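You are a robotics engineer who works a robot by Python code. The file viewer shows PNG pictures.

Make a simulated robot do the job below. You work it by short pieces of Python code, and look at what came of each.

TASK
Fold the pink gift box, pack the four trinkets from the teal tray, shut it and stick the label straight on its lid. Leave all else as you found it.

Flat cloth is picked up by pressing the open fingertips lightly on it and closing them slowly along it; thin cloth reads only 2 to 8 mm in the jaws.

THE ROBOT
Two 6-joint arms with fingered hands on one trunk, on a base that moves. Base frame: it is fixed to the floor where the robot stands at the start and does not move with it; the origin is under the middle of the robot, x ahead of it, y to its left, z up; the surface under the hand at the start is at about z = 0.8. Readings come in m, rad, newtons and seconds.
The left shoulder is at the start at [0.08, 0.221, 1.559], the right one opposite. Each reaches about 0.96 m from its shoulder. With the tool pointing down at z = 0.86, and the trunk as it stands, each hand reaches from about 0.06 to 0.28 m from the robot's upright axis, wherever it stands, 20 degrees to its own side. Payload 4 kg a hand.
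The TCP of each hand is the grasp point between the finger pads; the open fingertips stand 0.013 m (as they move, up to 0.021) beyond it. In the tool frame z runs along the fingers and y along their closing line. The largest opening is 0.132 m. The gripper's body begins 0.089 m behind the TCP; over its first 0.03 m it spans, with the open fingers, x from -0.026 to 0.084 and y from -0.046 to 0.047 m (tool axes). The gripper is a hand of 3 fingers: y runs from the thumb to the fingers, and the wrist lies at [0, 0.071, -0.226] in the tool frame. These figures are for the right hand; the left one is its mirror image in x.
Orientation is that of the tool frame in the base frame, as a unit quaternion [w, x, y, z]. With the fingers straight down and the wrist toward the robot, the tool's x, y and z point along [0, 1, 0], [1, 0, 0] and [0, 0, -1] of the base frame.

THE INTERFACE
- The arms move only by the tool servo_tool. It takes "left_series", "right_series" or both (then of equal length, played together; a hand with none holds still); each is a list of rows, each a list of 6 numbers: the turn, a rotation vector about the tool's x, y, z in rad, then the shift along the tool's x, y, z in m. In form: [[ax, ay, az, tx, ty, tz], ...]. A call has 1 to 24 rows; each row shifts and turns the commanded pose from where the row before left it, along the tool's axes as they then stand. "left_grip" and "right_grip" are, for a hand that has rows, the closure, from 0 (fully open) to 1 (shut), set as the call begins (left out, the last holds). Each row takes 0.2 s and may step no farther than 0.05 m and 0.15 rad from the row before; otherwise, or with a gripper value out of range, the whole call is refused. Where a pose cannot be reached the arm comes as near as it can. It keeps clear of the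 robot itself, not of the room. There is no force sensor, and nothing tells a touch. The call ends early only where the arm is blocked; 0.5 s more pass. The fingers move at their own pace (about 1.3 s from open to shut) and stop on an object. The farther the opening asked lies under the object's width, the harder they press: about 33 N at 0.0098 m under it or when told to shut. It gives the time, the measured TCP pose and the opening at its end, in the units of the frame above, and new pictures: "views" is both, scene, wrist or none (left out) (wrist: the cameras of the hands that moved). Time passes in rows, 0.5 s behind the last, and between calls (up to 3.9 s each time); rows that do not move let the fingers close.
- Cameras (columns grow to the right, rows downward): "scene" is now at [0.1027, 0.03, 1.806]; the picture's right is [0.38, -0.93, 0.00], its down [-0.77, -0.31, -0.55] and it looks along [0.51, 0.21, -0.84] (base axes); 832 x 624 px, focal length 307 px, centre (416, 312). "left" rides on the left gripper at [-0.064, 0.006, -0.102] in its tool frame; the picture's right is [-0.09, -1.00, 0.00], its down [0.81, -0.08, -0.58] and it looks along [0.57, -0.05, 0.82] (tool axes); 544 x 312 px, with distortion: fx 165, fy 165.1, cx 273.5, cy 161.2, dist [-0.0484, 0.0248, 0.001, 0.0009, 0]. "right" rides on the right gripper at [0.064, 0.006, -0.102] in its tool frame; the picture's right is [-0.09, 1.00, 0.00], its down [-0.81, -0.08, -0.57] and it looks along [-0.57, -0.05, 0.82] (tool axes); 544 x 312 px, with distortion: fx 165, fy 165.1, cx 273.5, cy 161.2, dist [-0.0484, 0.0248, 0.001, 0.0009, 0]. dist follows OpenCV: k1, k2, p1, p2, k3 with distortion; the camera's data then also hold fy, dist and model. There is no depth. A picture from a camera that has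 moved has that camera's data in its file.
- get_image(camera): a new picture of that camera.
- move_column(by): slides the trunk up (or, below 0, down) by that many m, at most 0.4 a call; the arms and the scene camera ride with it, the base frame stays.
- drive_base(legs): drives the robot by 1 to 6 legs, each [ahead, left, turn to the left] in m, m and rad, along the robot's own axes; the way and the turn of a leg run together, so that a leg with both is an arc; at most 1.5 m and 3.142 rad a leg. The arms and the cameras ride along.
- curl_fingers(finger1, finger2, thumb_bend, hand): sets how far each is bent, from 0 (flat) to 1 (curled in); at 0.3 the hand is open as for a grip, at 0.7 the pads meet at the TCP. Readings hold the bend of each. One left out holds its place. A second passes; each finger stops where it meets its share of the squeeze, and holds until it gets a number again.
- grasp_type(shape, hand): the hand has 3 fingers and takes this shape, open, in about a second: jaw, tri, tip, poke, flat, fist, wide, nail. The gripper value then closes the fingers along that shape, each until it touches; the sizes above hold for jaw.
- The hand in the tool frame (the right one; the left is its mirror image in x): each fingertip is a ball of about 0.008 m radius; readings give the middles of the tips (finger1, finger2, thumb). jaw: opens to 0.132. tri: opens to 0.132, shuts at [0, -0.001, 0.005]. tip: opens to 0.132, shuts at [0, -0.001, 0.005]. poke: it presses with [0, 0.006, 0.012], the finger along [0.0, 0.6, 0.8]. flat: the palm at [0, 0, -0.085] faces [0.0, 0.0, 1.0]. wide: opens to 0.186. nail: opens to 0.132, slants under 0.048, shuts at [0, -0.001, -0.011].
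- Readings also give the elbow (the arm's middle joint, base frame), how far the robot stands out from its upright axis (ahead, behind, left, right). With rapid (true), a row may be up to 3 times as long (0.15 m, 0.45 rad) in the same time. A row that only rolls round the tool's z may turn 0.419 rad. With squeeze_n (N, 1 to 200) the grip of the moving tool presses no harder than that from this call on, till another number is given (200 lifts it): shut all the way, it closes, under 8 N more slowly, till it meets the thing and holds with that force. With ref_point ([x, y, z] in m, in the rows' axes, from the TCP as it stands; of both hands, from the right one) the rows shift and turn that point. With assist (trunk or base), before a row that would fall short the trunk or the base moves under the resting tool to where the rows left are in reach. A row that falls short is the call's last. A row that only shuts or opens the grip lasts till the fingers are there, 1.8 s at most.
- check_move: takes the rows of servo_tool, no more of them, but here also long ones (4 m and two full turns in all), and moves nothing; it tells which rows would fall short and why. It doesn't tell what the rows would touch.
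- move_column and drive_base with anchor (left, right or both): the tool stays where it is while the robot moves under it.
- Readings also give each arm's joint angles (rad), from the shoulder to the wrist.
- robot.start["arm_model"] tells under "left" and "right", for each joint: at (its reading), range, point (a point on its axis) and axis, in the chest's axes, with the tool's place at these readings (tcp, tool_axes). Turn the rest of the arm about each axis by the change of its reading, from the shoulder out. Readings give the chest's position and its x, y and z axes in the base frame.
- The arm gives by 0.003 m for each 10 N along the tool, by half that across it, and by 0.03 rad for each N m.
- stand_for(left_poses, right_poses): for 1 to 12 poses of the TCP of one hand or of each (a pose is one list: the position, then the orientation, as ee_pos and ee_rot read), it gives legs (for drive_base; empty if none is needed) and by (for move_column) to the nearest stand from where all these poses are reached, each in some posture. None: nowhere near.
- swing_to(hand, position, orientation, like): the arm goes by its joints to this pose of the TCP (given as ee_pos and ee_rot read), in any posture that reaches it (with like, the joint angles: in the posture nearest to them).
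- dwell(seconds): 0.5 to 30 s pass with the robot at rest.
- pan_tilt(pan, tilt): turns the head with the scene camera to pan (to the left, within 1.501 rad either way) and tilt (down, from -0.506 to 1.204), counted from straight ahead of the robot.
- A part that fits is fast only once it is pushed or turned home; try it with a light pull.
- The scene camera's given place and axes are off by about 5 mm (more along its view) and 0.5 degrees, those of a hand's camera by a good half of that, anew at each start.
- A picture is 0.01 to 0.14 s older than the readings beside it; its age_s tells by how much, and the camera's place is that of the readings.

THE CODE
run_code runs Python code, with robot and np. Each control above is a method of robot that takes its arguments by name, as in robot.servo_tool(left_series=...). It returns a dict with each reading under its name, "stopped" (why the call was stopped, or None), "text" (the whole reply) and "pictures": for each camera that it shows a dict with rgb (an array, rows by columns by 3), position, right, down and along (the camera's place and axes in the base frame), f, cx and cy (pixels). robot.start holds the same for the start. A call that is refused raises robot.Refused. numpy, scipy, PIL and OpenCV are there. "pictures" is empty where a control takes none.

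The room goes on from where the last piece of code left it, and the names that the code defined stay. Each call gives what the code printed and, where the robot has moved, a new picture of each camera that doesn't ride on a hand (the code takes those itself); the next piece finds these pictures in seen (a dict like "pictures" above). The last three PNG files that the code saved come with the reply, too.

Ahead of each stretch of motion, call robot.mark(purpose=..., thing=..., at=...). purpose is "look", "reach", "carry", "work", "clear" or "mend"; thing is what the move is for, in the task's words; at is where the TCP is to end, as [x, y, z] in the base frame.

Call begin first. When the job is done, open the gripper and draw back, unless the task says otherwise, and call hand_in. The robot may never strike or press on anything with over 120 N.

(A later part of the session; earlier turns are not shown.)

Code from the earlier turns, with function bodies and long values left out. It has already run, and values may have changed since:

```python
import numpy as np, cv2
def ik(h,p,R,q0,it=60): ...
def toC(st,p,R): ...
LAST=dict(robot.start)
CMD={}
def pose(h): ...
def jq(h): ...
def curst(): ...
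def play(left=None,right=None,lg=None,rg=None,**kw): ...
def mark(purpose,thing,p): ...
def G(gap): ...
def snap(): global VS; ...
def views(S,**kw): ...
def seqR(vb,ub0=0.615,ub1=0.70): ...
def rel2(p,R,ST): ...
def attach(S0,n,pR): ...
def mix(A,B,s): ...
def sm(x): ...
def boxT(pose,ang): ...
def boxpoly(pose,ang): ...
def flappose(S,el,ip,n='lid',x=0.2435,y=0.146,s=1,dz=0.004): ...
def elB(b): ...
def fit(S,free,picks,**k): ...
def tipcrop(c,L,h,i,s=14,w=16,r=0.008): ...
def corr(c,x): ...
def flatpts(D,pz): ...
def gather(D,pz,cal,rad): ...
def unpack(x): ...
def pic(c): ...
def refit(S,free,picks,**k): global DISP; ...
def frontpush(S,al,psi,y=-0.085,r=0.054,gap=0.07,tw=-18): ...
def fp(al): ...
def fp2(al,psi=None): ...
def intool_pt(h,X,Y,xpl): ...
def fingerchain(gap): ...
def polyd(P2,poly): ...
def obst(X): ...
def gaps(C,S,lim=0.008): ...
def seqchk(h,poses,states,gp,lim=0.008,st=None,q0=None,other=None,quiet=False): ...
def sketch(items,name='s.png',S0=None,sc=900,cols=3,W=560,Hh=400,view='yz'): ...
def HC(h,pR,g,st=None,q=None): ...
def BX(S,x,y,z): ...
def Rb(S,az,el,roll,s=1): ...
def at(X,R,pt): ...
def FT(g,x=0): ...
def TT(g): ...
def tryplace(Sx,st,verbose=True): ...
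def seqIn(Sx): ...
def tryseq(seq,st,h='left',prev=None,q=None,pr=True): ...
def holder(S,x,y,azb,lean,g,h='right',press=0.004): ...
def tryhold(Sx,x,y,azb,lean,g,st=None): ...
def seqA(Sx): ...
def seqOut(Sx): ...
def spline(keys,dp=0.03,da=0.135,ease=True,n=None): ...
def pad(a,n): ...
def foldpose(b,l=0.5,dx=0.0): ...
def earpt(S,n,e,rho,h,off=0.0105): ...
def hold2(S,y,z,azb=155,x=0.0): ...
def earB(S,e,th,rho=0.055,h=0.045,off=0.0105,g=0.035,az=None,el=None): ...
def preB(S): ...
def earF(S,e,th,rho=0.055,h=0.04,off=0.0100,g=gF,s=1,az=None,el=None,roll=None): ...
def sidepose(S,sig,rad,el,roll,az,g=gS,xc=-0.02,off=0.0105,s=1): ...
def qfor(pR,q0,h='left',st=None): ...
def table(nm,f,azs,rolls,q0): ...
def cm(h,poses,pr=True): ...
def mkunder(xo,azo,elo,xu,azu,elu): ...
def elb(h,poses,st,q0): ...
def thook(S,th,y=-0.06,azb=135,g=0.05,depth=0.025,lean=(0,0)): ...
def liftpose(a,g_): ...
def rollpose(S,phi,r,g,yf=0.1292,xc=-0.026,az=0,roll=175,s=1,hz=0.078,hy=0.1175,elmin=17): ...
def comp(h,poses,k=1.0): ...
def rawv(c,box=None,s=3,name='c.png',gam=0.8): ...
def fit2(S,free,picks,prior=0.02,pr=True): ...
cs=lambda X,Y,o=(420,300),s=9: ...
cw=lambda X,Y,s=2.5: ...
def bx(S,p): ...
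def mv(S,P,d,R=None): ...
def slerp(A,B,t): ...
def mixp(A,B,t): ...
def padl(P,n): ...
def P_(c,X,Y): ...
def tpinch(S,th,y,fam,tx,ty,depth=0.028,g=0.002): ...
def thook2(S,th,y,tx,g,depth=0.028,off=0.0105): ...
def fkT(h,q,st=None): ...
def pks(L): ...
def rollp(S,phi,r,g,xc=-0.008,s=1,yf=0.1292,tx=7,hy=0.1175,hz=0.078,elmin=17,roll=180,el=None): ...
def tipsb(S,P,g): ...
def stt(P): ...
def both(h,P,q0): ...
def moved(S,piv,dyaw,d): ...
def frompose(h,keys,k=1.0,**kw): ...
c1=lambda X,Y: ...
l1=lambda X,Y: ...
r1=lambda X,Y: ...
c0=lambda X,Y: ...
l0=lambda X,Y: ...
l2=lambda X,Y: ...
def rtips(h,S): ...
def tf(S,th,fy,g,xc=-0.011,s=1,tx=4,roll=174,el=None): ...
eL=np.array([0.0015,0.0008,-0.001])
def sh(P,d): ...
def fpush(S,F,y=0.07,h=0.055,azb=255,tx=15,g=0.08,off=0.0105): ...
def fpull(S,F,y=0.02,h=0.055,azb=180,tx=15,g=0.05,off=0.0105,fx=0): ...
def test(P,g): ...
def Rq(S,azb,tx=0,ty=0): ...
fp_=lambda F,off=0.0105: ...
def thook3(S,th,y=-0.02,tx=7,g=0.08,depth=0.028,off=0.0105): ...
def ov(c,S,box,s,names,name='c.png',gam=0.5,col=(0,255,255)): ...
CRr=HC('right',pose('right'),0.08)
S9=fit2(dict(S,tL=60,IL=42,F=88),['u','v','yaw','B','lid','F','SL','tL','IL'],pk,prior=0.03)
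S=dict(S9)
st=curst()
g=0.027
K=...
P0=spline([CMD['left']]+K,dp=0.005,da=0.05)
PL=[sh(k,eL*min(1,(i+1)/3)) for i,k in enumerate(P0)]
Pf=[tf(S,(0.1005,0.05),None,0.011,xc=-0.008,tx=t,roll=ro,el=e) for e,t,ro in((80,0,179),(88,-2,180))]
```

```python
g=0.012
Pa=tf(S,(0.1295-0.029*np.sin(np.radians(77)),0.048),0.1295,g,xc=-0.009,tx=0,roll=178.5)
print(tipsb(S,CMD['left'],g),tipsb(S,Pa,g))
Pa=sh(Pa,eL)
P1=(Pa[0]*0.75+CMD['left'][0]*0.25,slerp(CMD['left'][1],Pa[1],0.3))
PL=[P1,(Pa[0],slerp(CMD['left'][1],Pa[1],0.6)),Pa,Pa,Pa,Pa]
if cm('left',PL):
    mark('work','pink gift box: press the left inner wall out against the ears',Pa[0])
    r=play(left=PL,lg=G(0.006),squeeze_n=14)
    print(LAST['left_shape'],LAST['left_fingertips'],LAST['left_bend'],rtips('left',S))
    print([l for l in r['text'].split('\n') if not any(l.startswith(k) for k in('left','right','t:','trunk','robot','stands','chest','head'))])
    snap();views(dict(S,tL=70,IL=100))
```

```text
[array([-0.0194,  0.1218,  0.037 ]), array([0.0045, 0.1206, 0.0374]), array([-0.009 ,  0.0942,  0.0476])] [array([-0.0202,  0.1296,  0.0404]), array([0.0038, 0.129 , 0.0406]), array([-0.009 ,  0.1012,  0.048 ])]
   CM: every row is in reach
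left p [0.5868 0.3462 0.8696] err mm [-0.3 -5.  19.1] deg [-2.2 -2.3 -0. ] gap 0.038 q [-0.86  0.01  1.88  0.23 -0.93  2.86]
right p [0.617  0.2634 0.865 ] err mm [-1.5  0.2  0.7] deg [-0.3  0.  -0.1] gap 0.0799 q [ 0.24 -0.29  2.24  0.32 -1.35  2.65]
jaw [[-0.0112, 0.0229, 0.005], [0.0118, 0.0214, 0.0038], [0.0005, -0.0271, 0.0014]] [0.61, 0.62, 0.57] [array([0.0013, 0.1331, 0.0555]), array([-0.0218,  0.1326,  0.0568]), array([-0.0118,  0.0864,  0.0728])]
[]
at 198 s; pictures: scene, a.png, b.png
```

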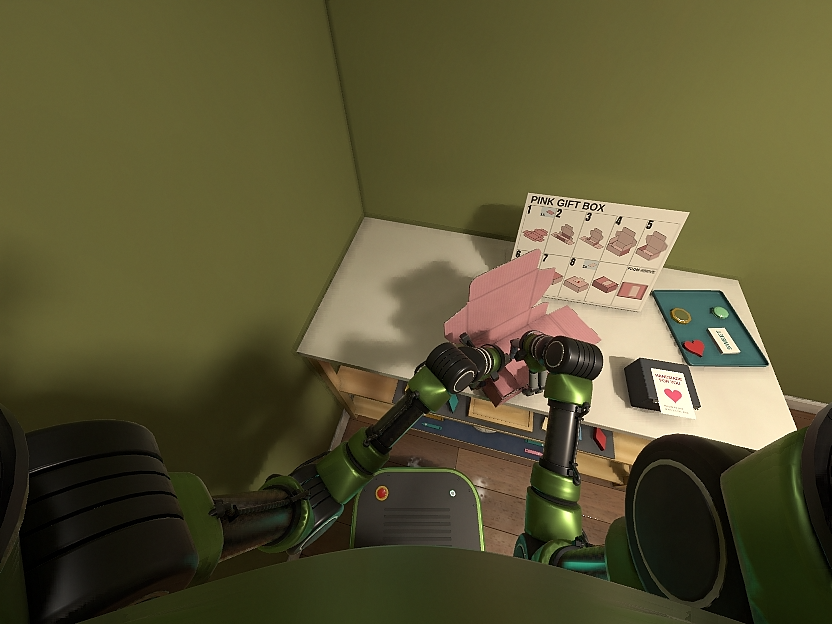

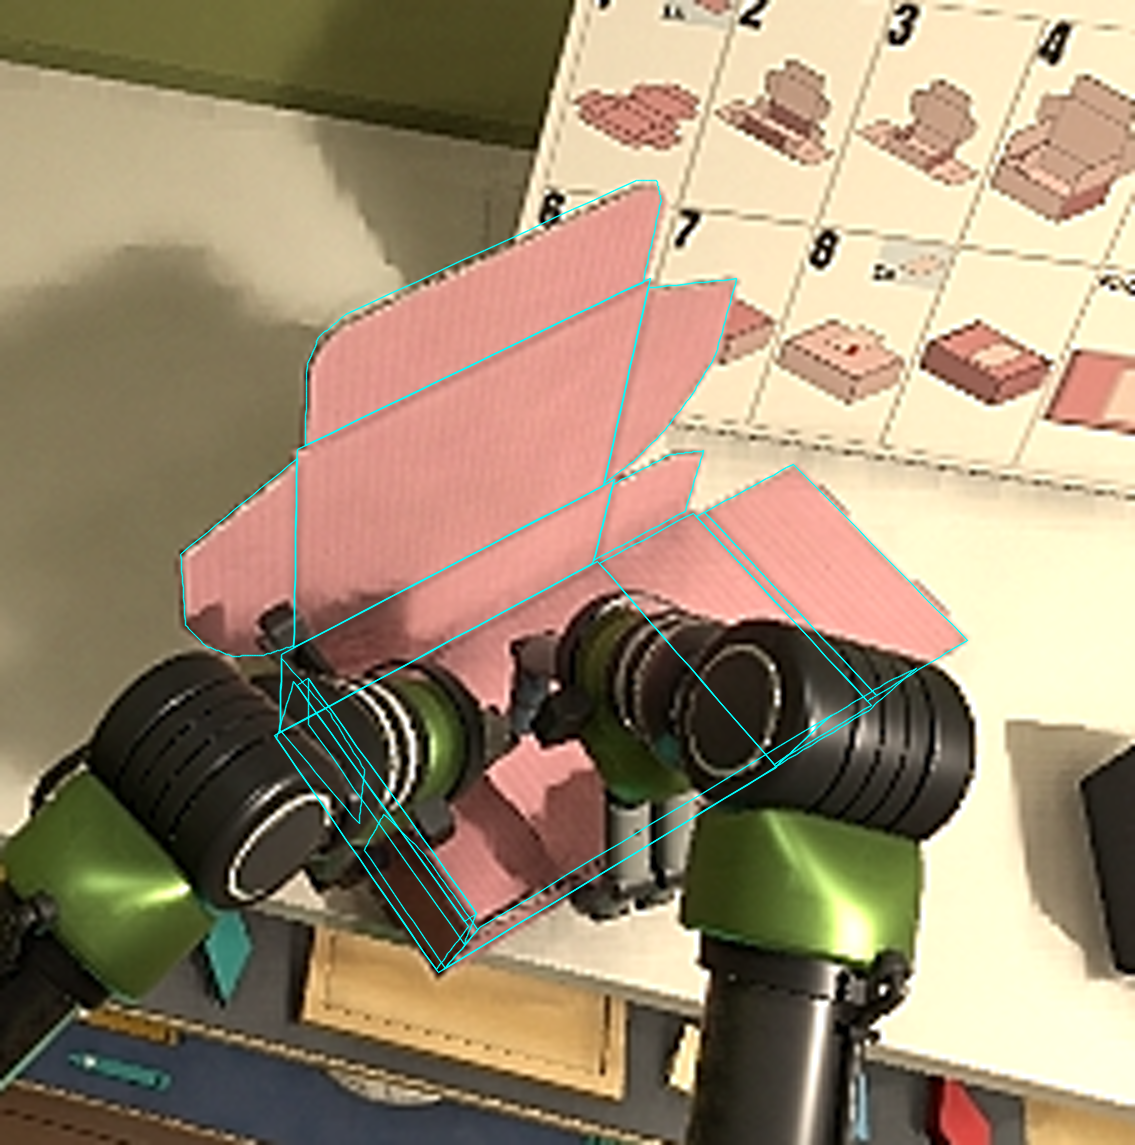

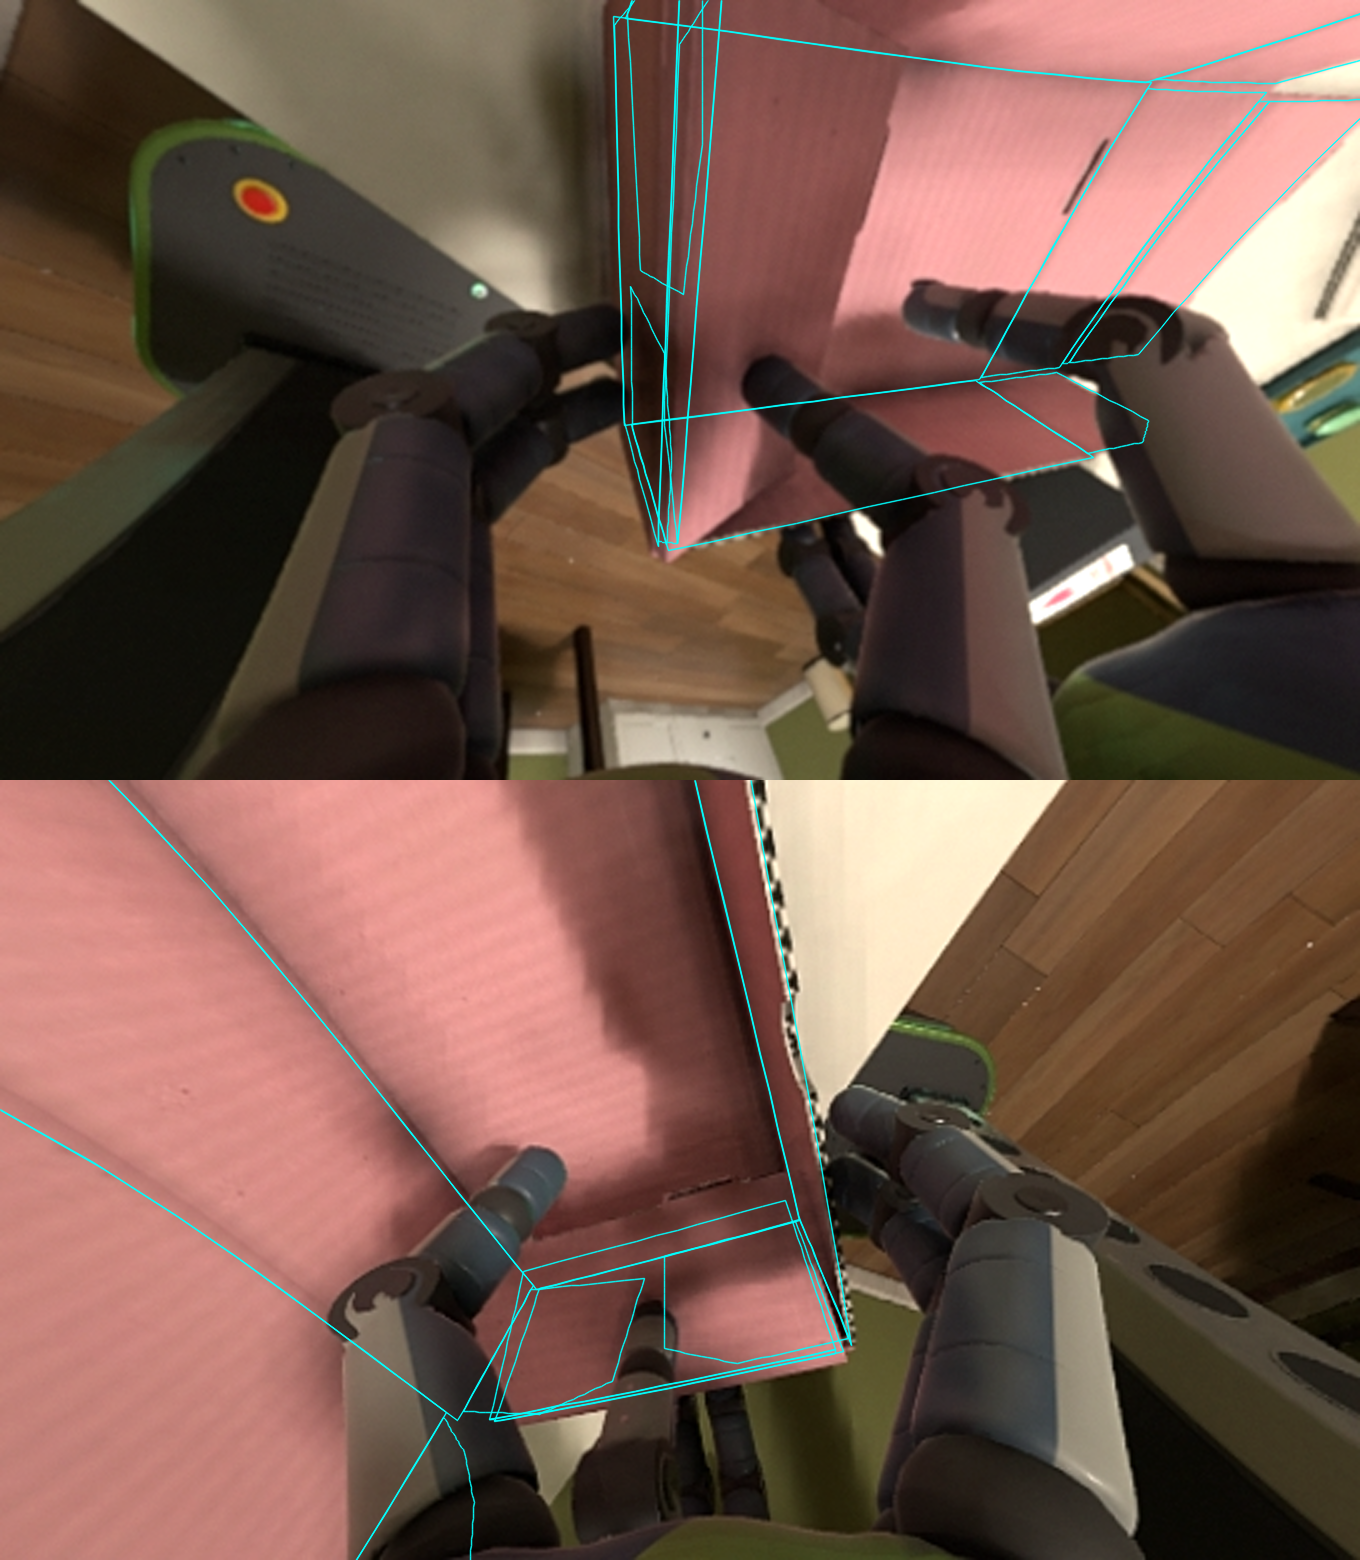

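```python
g=0.030
Pa=sh(tf(S,(0.086,0.0725),0.1297,g,xc=-0.010,tx=0,roll=177),eL);print(tipsb(S,Pa,g))
H0=thook3(S,S['B'],off=0.014);print(bx(S,H0[0]))
K=[CMD['right'],mv(S,CMD['right'],(-0.008,-0.002,0.008)),mv(S,CMD['right'],(-0.012,-0.015,0.045)),(BX(S,-0.02,-0.03,0.19),Rq(S,172,3)),(BX(S,0.045,-0.03,0.29),Rq(S,176,9)),(BX(S,0.09,-0.025,0.315),Rq(S,178,9)),mv(S,H0,(0.015,0,0.03)),mv(S,H0,(0.006,0,0.004)),H0]
PR=[CMD['right']]*2+spline(K,dp=0.04)
PL=padl([mixp(CMD['left'],Pa,t) for t in (0.35,0.75,1)],len(PR))
CLl=HC('left',Pa,g)
seqchk('right',PR,[S]*len(PR),[0.08]*len(PR),0.012,other=CLl)
H1=thook3(S,89,tx=10);seqchk('right',[H0,H1],[S,dict(S,B=89)],[0.08]*2,0.0,other=CLl,q0=np.array([0.15,0.3,2.18,0.44,-1.75,2.78]))
print(len(PR));ok=cm('right',PR+[H1]) and cm('left',PL)
```

```text
[array([-0.0179,  0.1294,  0.0531]), array([0.0061, 0.1283, 0.0535]), array([-0.0084,  0.0856,  0.0715])]
[ 0.0988 -0.0183  0.256 ]
right 13 rows; ikerr 0.0000 margin [1.49 0.88 0.23 2.3  0.12 0.17] max step 0.13 other (np.float64(0.037), 'body', 'th0', 0) q end [ 0.16  0.31  2.17  0.46 -1.76  2.77]
    ('f11', 'F') rows 0-1 min 11.0 mm at 0
    ('f12', 'F') rows 0-1 min 4.0 mm at 0
    ('f21', 'F') rows 0-1 min 5.6 mm at 0
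    ('f22', 'F') rows 0-2 min -1.6 mm at 0
    ('f22', 'IL') rows 0-1 min 9.5 mm at 0
    ('th2', 'T') rows 11-12 min 2.4 mm at 12
    ('th1', 'T') rows 12-12 min -1.0 mm at 12
right 2 rows; ikerr 0.0001 margin [1.59 1.37 0.25 2.3  0.22 0.24] max step 0.15 other (np.float64(0.066), 'elbow', 'body', 0) q end [ 0.28  0.22  2.32  0.57 -1.79  2.74]
    ('th1', 'T') rows 0-1 min -1.0 mm at 0
    ('th2', 'T') rows 1-1 min -1.3 mm at 1
13
   CM: every row is in reach
   CM: every row is in reach
at 200 s; pictures: scene
```

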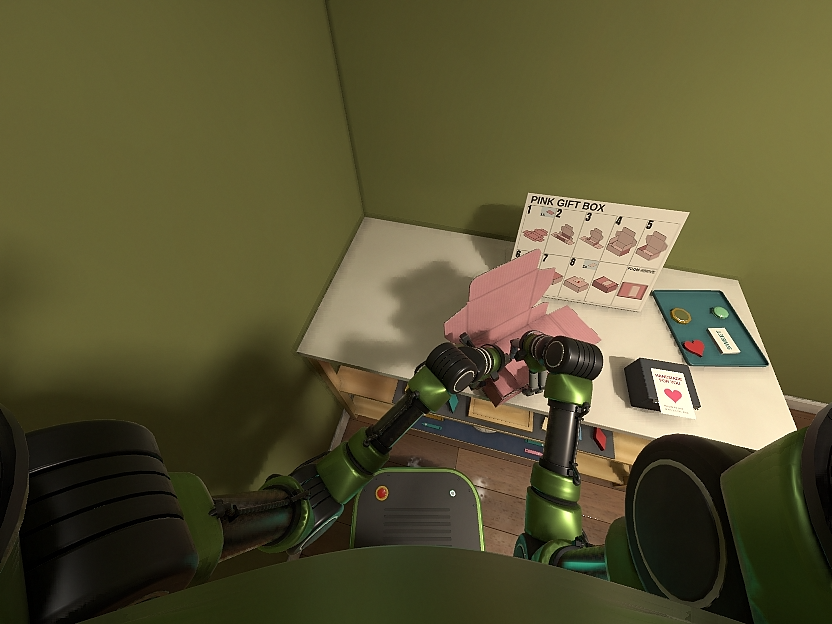

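```python
Pa=sh(tf(S,(0.086,0.0725),0.1297,g,xc=-0.012,tx=8,roll=173),eL);print(tipsb(S,Pa,g))
H1=thook3(S,91,tx=11)
K=[CMD['right'],mv(S,CMD['right'],(-0.008,-0.002,0.008)),mv(S,CMD['right'],(-0.012,-0.018,0.045)),(BX(S,-0.02,-0.035,0.19),Rq(S,172,3)),(BX(S,0.045,-0.03,0.29),Rq(S,176,9)),(BX(S,0.09,-0.025,0.315),Rq(S,178,9)),mv(S,H0,(0.015,0,0.03)),mv(S,H0,(0.006,0,0.004))]
PR=[CMD['right']]*1+spline(K,dp=0.04)+[mixp(H0,H1,t) for t in (0.1,0.35,0.6,0.85,1)]
PL=padl([mixp(CMD['left'],Pa,t) for t in (0.4,0.8,1)],len(PR))
CLl=HC('left',Pa,g)
seqchk('right',PR,[S]*len(PR),[0.08]*len(PR),-1,other=CLl)
seqchk('left',PL[:3],[dict(S,B=87,lid=6,tL=55,IL=55)]*3,[g]*3,0.012)
if cm('right',PR) and cm('left',PL):
    mark('mend','pink gift box: stand the back wall upright again',H1[0])
    r=play(left=PL,right=PR,lg=G(g),squeeze_n=14)
    print(LAST['left_shape'],LAST['left_fingertips'],LAST['left_bend'],rtips('left',S))
    snap();views(dict(S,tL=60,IL=50,B=87,lid=5,F=84))
```

```text
[array([-0.0163,  0.1296,  0.0521]), array([0.0073, 0.1281, 0.0562]), array([-0.0104,  0.0856,  0.0715])]
right 17 rows; ikerr 0.0000 margin [1.48 0.88 0.22 2.27 0.13 0.17] max step 0.13 other (np.float64(0.033), 'elbow', 'body', 10) q end [ 0.31  0.2   2.35  0.59 -1.79  2.73]
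left 3 rows; ikerr 0.0000 margin [0.97 1.11 0.67 2.65 1.12 0.19] max step 0.06 other (9,) q end [-0.9  -0.04  1.89  0.17 -0.79  2.77]
    ('f12', 'eFL') rows 0-2 min 7.8 mm at 2
    ('f12', 'eBL') rows 0-2 min 3.3 mm at 2
    ('f12', 'SL') rows 0-2 min -1.9 mm at 2
    ('f22', 'eFL') rows 0-2 min 3.5 mm at 2
    ('f22', 'SL') rows 0-2 min -0.3 mm at 2
    ('th1', 'IL') rows 0-1 min 0.8 mm at 0
    ('th2', 'IL') rows 0-2 min -8.0 mm at 0
    ('cam', 'dL') rows 0-2 min 2.4 mm at 0
   CM: every row is in reach
   CM: every row is in reach
left p [0.5906 0.3433 0.8715] err mm [-0.4 -2.   1.7] deg [-0.1 -0.2  0. ] gap 0.0335 q [-0.92 -0.05  1.92  0.13 -0.8   2.79]
right p [0.7114 0.2832 1.0629] err mm [ 0.2  0.7 -1.9] deg [ 0.1 -0.2 -0.2] gap 0.0823 q [ 0.31  0.18  2.37  0.6  -1.79  2.73]
jaw [[-0.0112, 0.0229, 0.005], [0.0118, 0.0214, 0.0038], [-0.0002, -0.0229, 0.0027]] [0.61, 0.62, 0.6] [array([0.0048, 0.1268, 0.0578]), array([-0.0181,  0.1273,  0.0554]), array([-0.0119,  0.0859,  0.0741])]
at 206 s; pictures: scene, a.png, b.png
```

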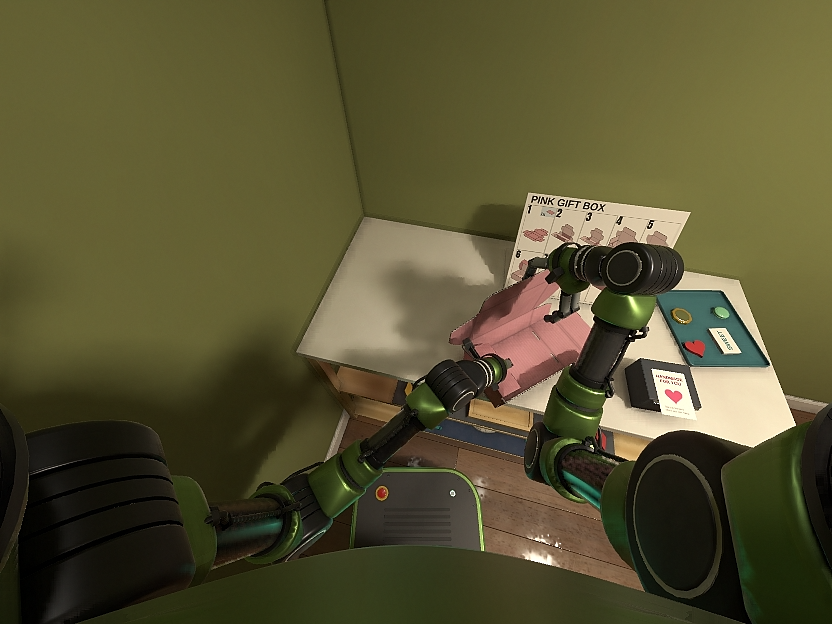

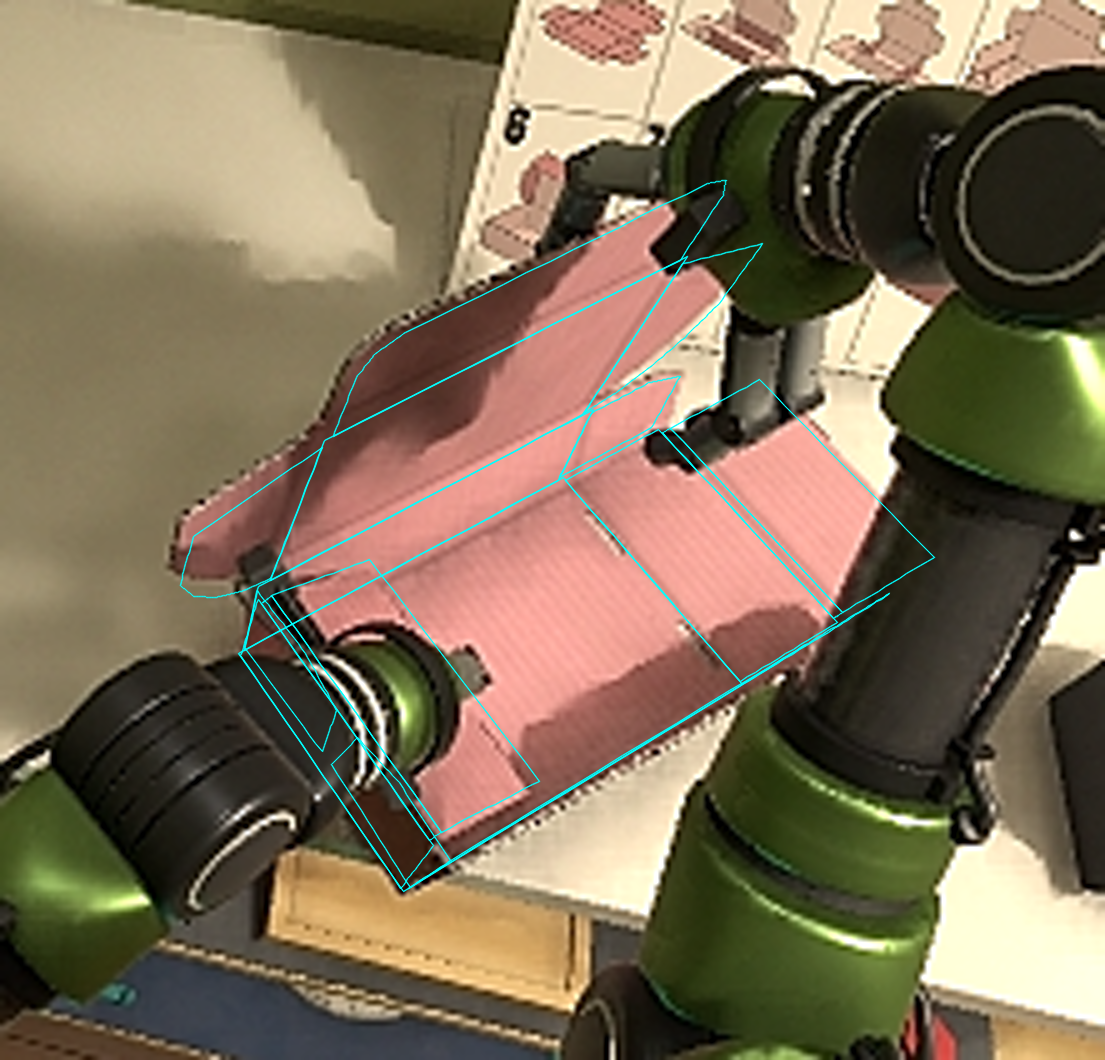

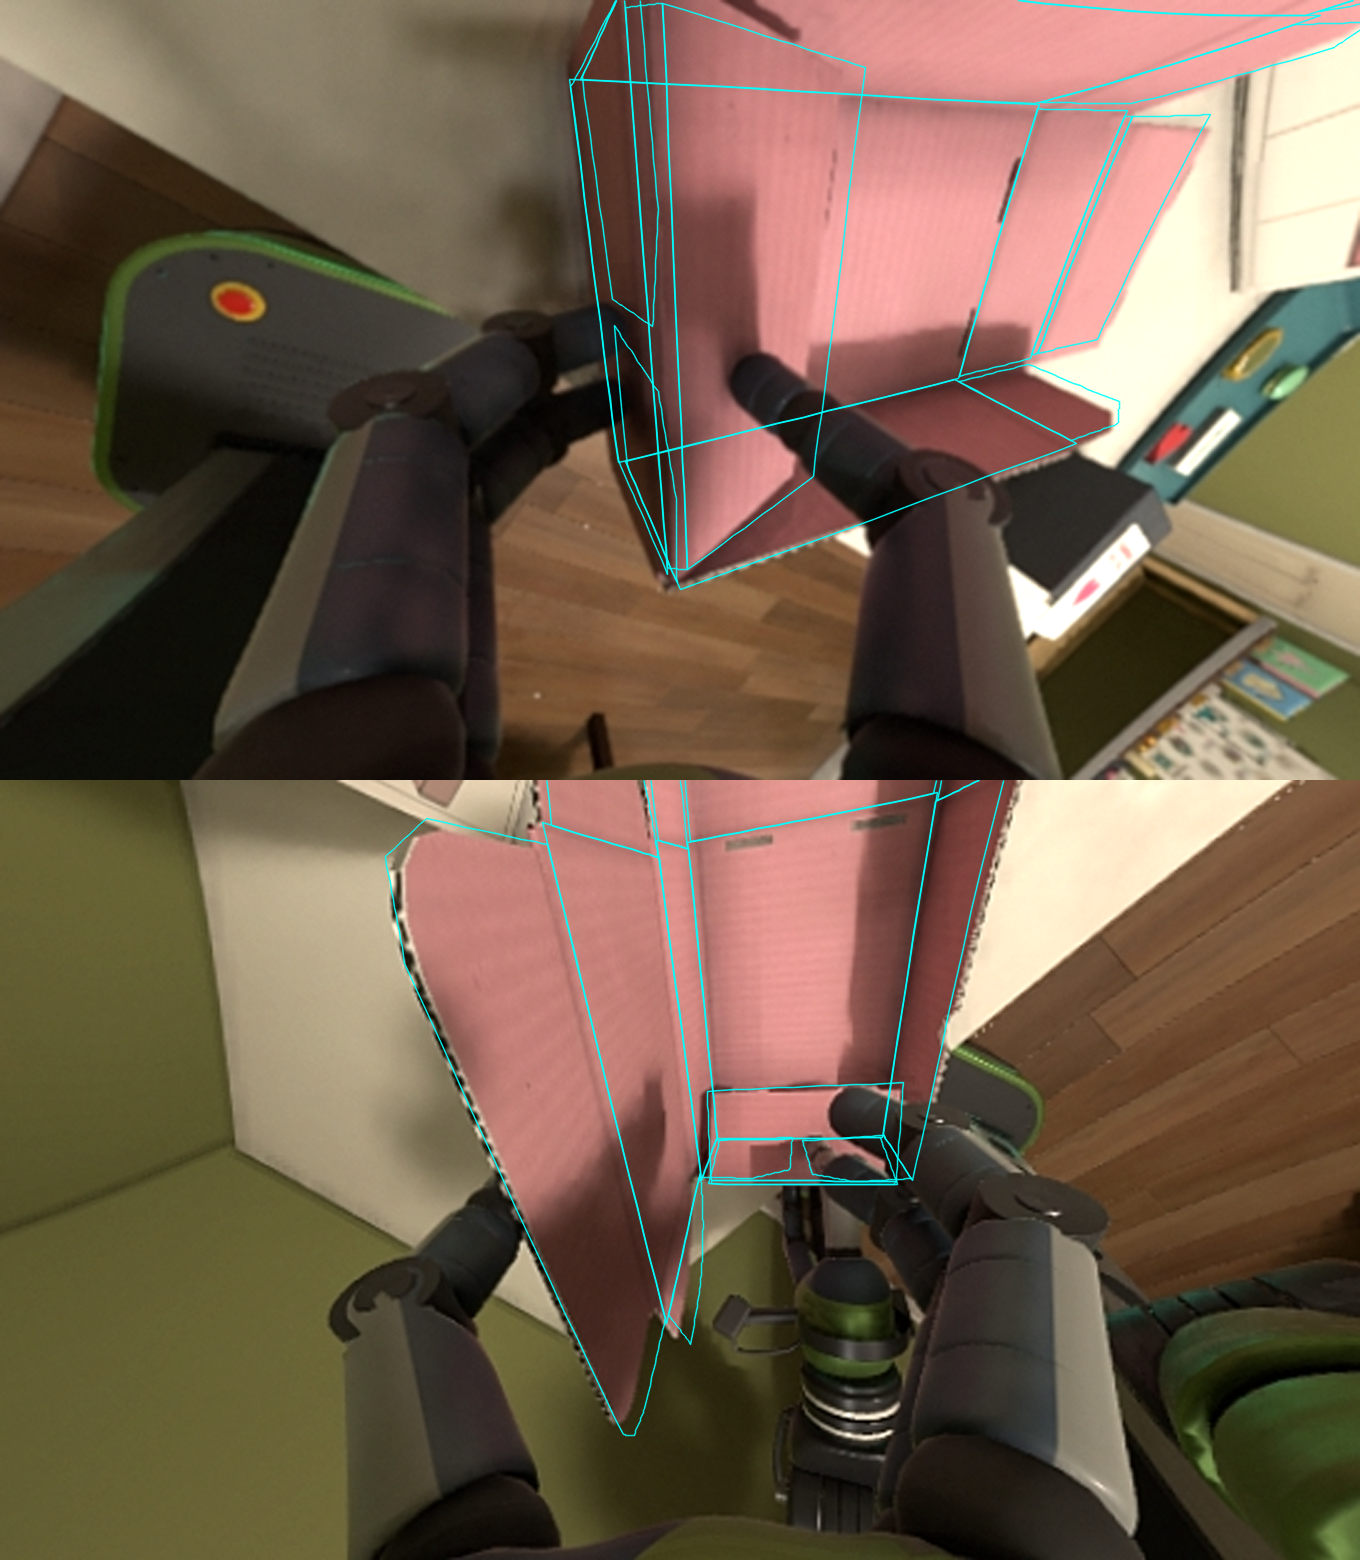

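```python
pk=pks([('scene','base',(0.0772,-0.1187),573,480),('scene','base',(-0.0772,0.1207,-0.002),408,892),('scene','base',(0.0772,0.1207,-0.002),240,653),('scene','F',(-0.1527,0.1151),447,866),('scene','F',('e',(-0.1527,-0.1),(-0.1527,0.1)),700,713),
('scene','T',('e',(0.3724,-0.08),(0.3724,0.08)),450,301),('scene','dL',(0.2717,0.1736),180,519),('scene','B',('e',(0.1522,-0.1),(0.1522,0.1)),450,478),('scene','B',('e',(0.1522,-0.1),(0.1522,0.1)),330,540),('scene','eBR',(0.1342,-0.1881),682,372),('scene','IL',(-0.0722,0.2747),532,790),
('right','F',('e',(-0.1527,-0.1,-0.001),(-0.1527,0.1,-0.001)),990,890),('right','base',(0.0772,-0.1187),692,846),('right','lid',(0.3027,-0.1073),530,827),('right','B',(0.1522,-0.1073),651,848),('right','dL',(0.2717,0.1736),676,1335),('right','IL',('e',(-0.0722,0.2747,-0.001),(0.0722,0.2747,-0.001)),780,1090),
('left','base',(0.0752,0.1207,-0.002),568,80),('left','IR',(0.0722,-0.2747),1208,128),('left','F',(-0.1527,0.1151),672,592),('left','IL',('e',(-0.0722,0.2747,-0.001),(0.0722,0.2747,-0.001)),822,280),('left','B',('e',(0.1522,-0.1),(0.1522,0.1)),1150,12),('left','base',(0.0772,-0.1187),1035,113)])
S9=fit2(dict(S,tL=55,IL=60,F=83,B=84,lid=5),['u','v','yaw','B','lid','T','F','SL','IL'],pk,prior=0.03)
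print(rtips('left',S9))
rawv('left',(200,0,380,250),5,'d.png',0.6)
rawv('scene',(455,335,530,415),14,'c.png',0.7)
```

```text
{'u': 0.6696, 'v': 0.2702, 'yaw': 41.5012, 'B': 85.1871, 'lid': 4.9571, 'T': 4.7779, 'F': 82.1592, 'SL': 89.0842, 'IL': 60.1439} res [-1.2  0.2 -2.9  0.4 -1.   0.   0.5 -0.4  1.  -0.   0.8  0.4  0.8  0.5  0.4  1.4 -0.9 -0.2 -0.8 -0.  -2.5 -1.  -2.2  3.5  2.9  1.   2.7 -0.2 -1.2  1.  -2.
 -0.3  0.3  0.4 -0.2 -1.5  0.7 -0.6]
[array([0.0033, 0.1261, 0.0578]), array([-0.0196,  0.1261,  0.0554]), array([-0.0125,  0.0848,  0.0741])]
at 206 s; pictures: d.png, c.png
```

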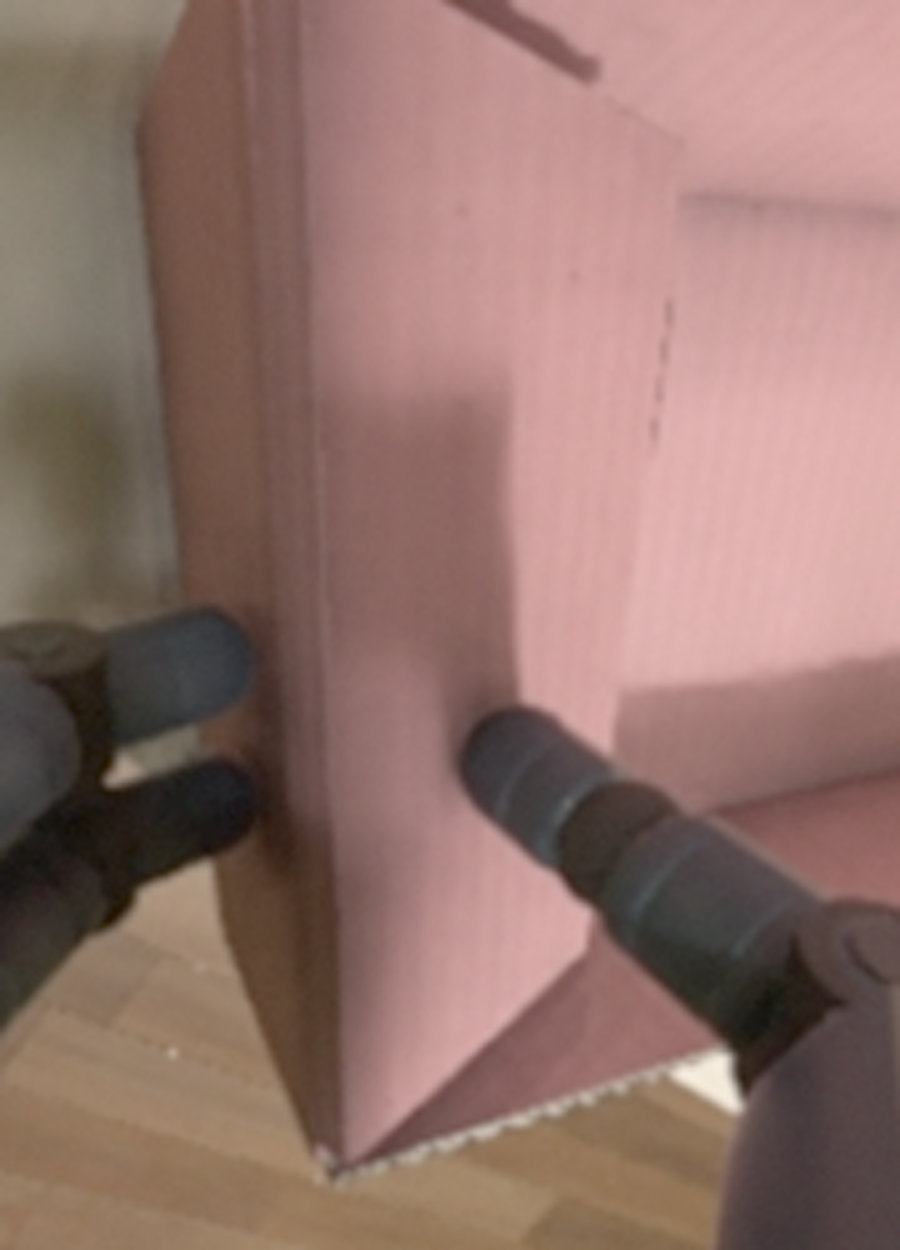

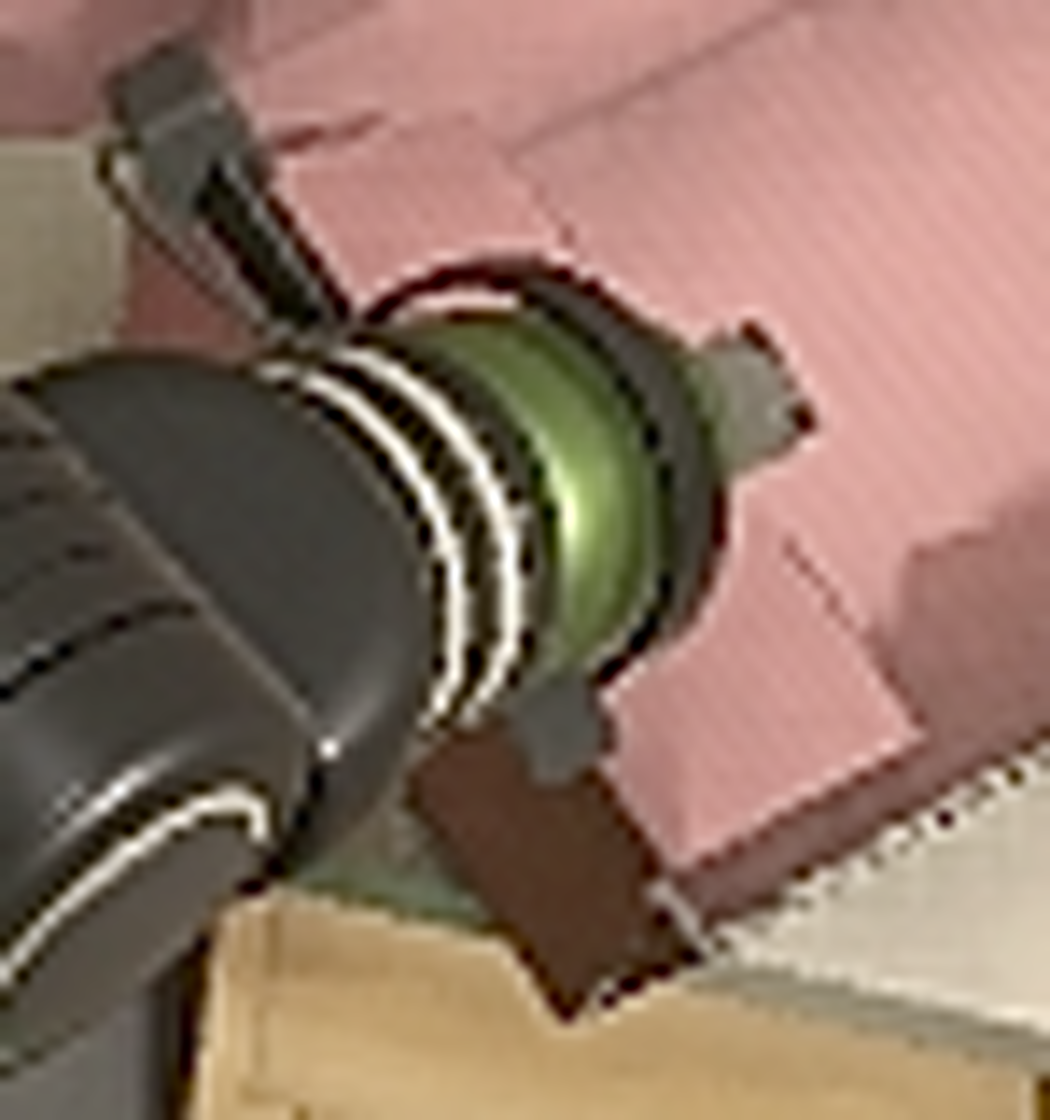

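```python
S=dict(S9,eBL=90,eFL=90)
g=0.02
Pa=sh(tf(S,(0.092,0.058),0.1275,g,xc=-0.012,tx=8,roll=174),eL);print(tipsb(S,CMD['left'],g),tipsb(S,Pa,g))
Pr=mv(S,CMD['right'],(-0.014,0,0))
PL=[mixp(CMD['left'],Pa,t) for t in (0.15,0.3,0.5,0.7,0.88,1,1)]
PR=padl([mixp(CMD['right'],Pr,t) for t in (0.6,1)],len(PL))
if cm('right',PR) and cm('left',PL):
    mark('work','pink gift box: roll the left inner wall over',Pa[0])
    r=play(left=PL,right=PR,lg=G(g),squeeze_n=20)
    print(LAST['left_shape'],LAST['left_fingertips'],LAST['left_bend'],rtips('left',S))
    snap();views(dict(S,tL=65,IL=82,B=87,lid=7))
```

```text
[array([-0.0184,  0.1238,  0.0538]), array([0.0053, 0.1228, 0.058 ]), array([-0.0105,  0.0892,  0.0698])] [array([-0.0182,  0.1275,  0.0442]), array([0.0054, 0.126 , 0.0481]), array([-0.0103,  0.0916,  0.057 ])]
   CM: every row is in reach
   CM: every row is in reach
left p [0.5896 0.3446 0.8702] err mm [ 0.2 -2.8 11.5] deg [-1.3 -1.4 -0.2] gap 0.035 q [-0.92 -0.02  1.9   0.13 -0.87  2.8 ]
right p [0.7007 0.2738 1.0649] err mm [-0.   0.5  0.1] deg [ 0.1 -0.2 -0.2] gap 0.0811 q [ 0.35  0.17  2.4   0.62 -1.81  2.73]
jaw [[-0.0112, 0.0229, 0.005], [0.0118, 0.0214, 0.0038], [0.0006, -0.024, 0.0022]] [0.61, 0.62, 0.59] [array([0.0036, 0.1282, 0.0575]), array([-0.0194,  0.1285,  0.0553]), array([-0.0135,  0.0853,  0.0722])]
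at 211 s; pictures: scene, a.png, b.png
```

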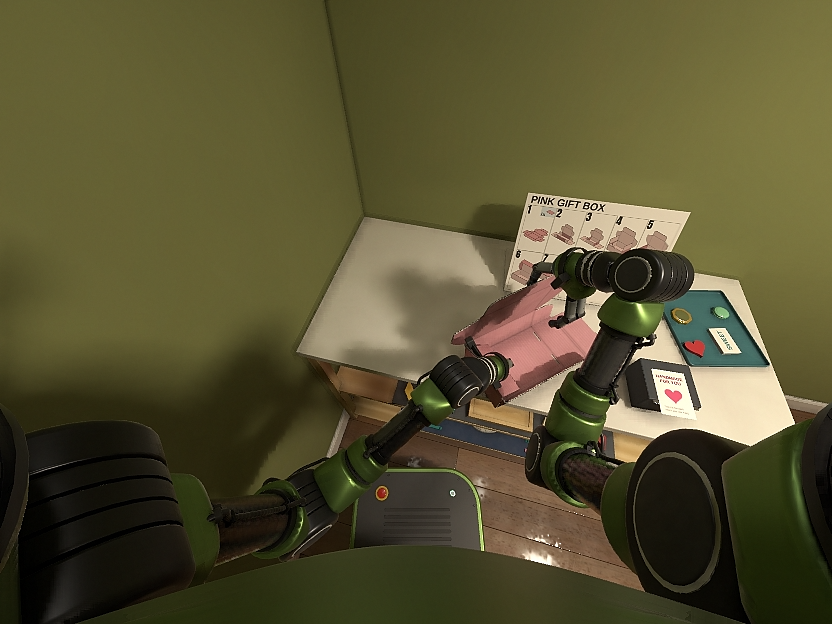

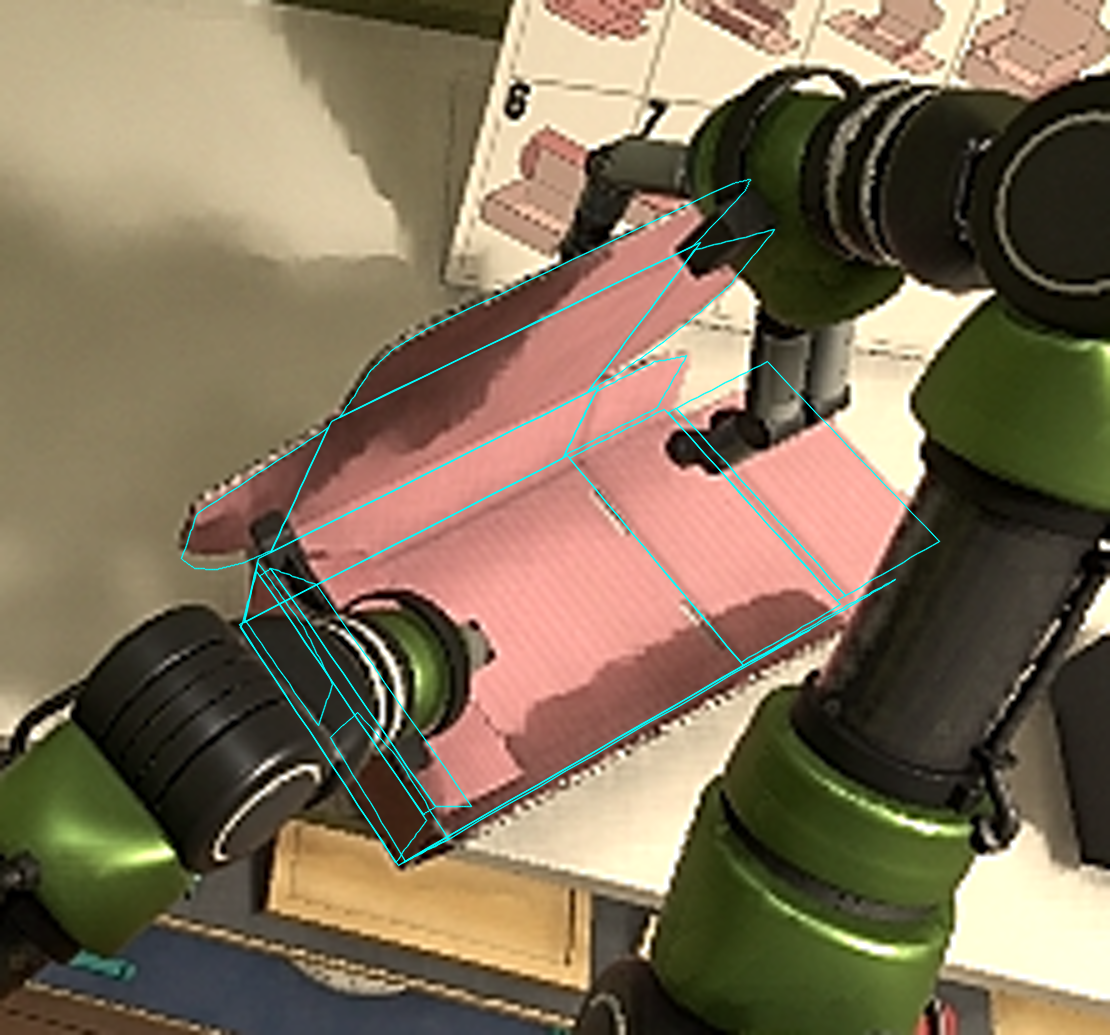

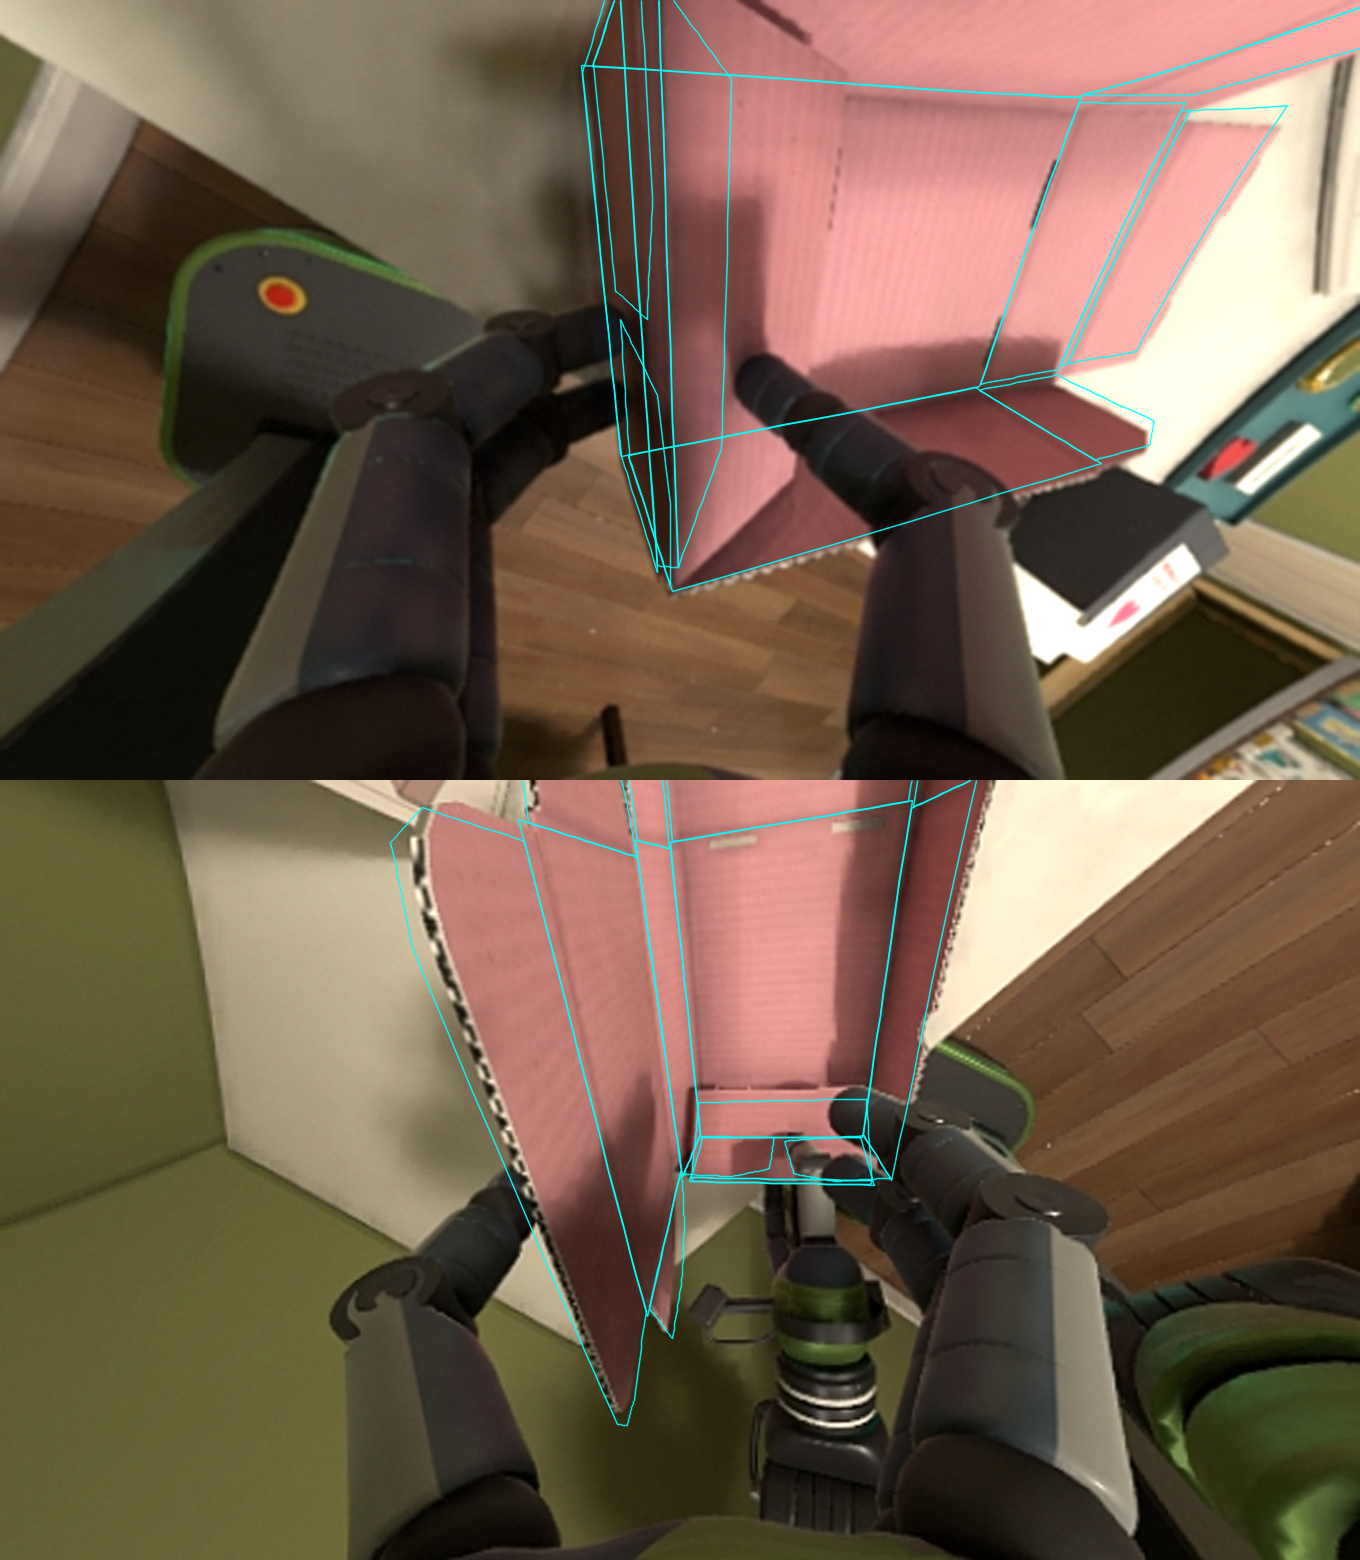

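```python
pk=pks([('scene','base',(0.0772,-0.1187),580,463),('scene','base',(-0.0772,0.1207,-0.002),402,869),('scene','base',(0.0772,0.1207,-0.002),240,626),('scene','F',(-0.1527,0.1151),446,843),('scene','F',('e',(-0.1527,-0.1),(-0.1527,0.1)),700,699),
('scene','T',('e',(0.3724,-0.08),(0.3724,0.08)),450,315),('scene','dL',(0.2717,0.1736),196,504),('scene','B',('e',(0.1522,-0.1),(0.1522,0.1)),450,455),('scene','eBR',(0.1342,-0.1881),690,356),('scene','IL',(-0.0722,0.2747),522,772),
('right','F',('e',(-0.1527,-0.1,-0.001),(-0.1527,0.1,-0.001)),964,890),('right','base',(0.0772,-0.1187),677,842),('right','lid',(0.3027,-0.1073),526,812),('right','B',(0.1522,-0.1073),633,845),('right','dL',(0.2717,0.1736),668,1332),('right','IL',('e',(-0.0722,0.2747,-0.001),(0.0722,0.2747,-0.001)),760,1089),
('left','base',(0.0752,0.1207,-0.002),580,66),('left','IR',(0.0722,-0.2747),1281,126),('left','F',(-0.1527,0.1151),670,596),('left','IL',(0.0722,0.2747,-0.001),850,73),('left','base',(0.0772,-0.1187),1078,111)])
S9=fit2(dict(S,tL=25,IL=95,F=83,B=85,lid=8),['u','v','yaw','B','lid','T','F','SL','tL','IL'],pk,prior=0.03)
print(rtips('left',S9),bx(S9,VS['left']['position']))
rawv('left',(215,0,315,60),12,'c.png',0.55)
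rawv('left',(235,190,315,250),14,'d.png',0.55)
rawv('right',(255,110,375,175),10,'e.png',0.6)
```

```text
{'u': 0.6682, 'v': 0.2685, 'yaw': 40.2917, 'B': 82.1671, 'lid': 13.476, 'T': 3.0232, 'F': 80.9969, 'SL': 93.2852, 'tL': 24.6496, 'IL': 94.1556} res [-1.1 -0.6 -2.1 -0.1 -0.4 -0.1  0.5 -0.3  0.8  0.  -0.2  0.1 -0.1  0.   0.1 -0.2  0.  -0.1 -0.4 -1.9 -0.  -1.5  0.3  3.1 -0.8  1.1 -1.5  0.5  2.9 -1.9 -0.6
 -0.9 -0.5 -0.4 -1.7  0.4 -0.7]
[array([0.0031, 0.1287, 0.0575]), array([-0.0198,  0.1285,  0.0553]), array([-0.013 ,  0.0854,  0.0722])] [0.0377 0.1408 0.1706]
at 211 s; pictures: c.png, d.png, e.png
```

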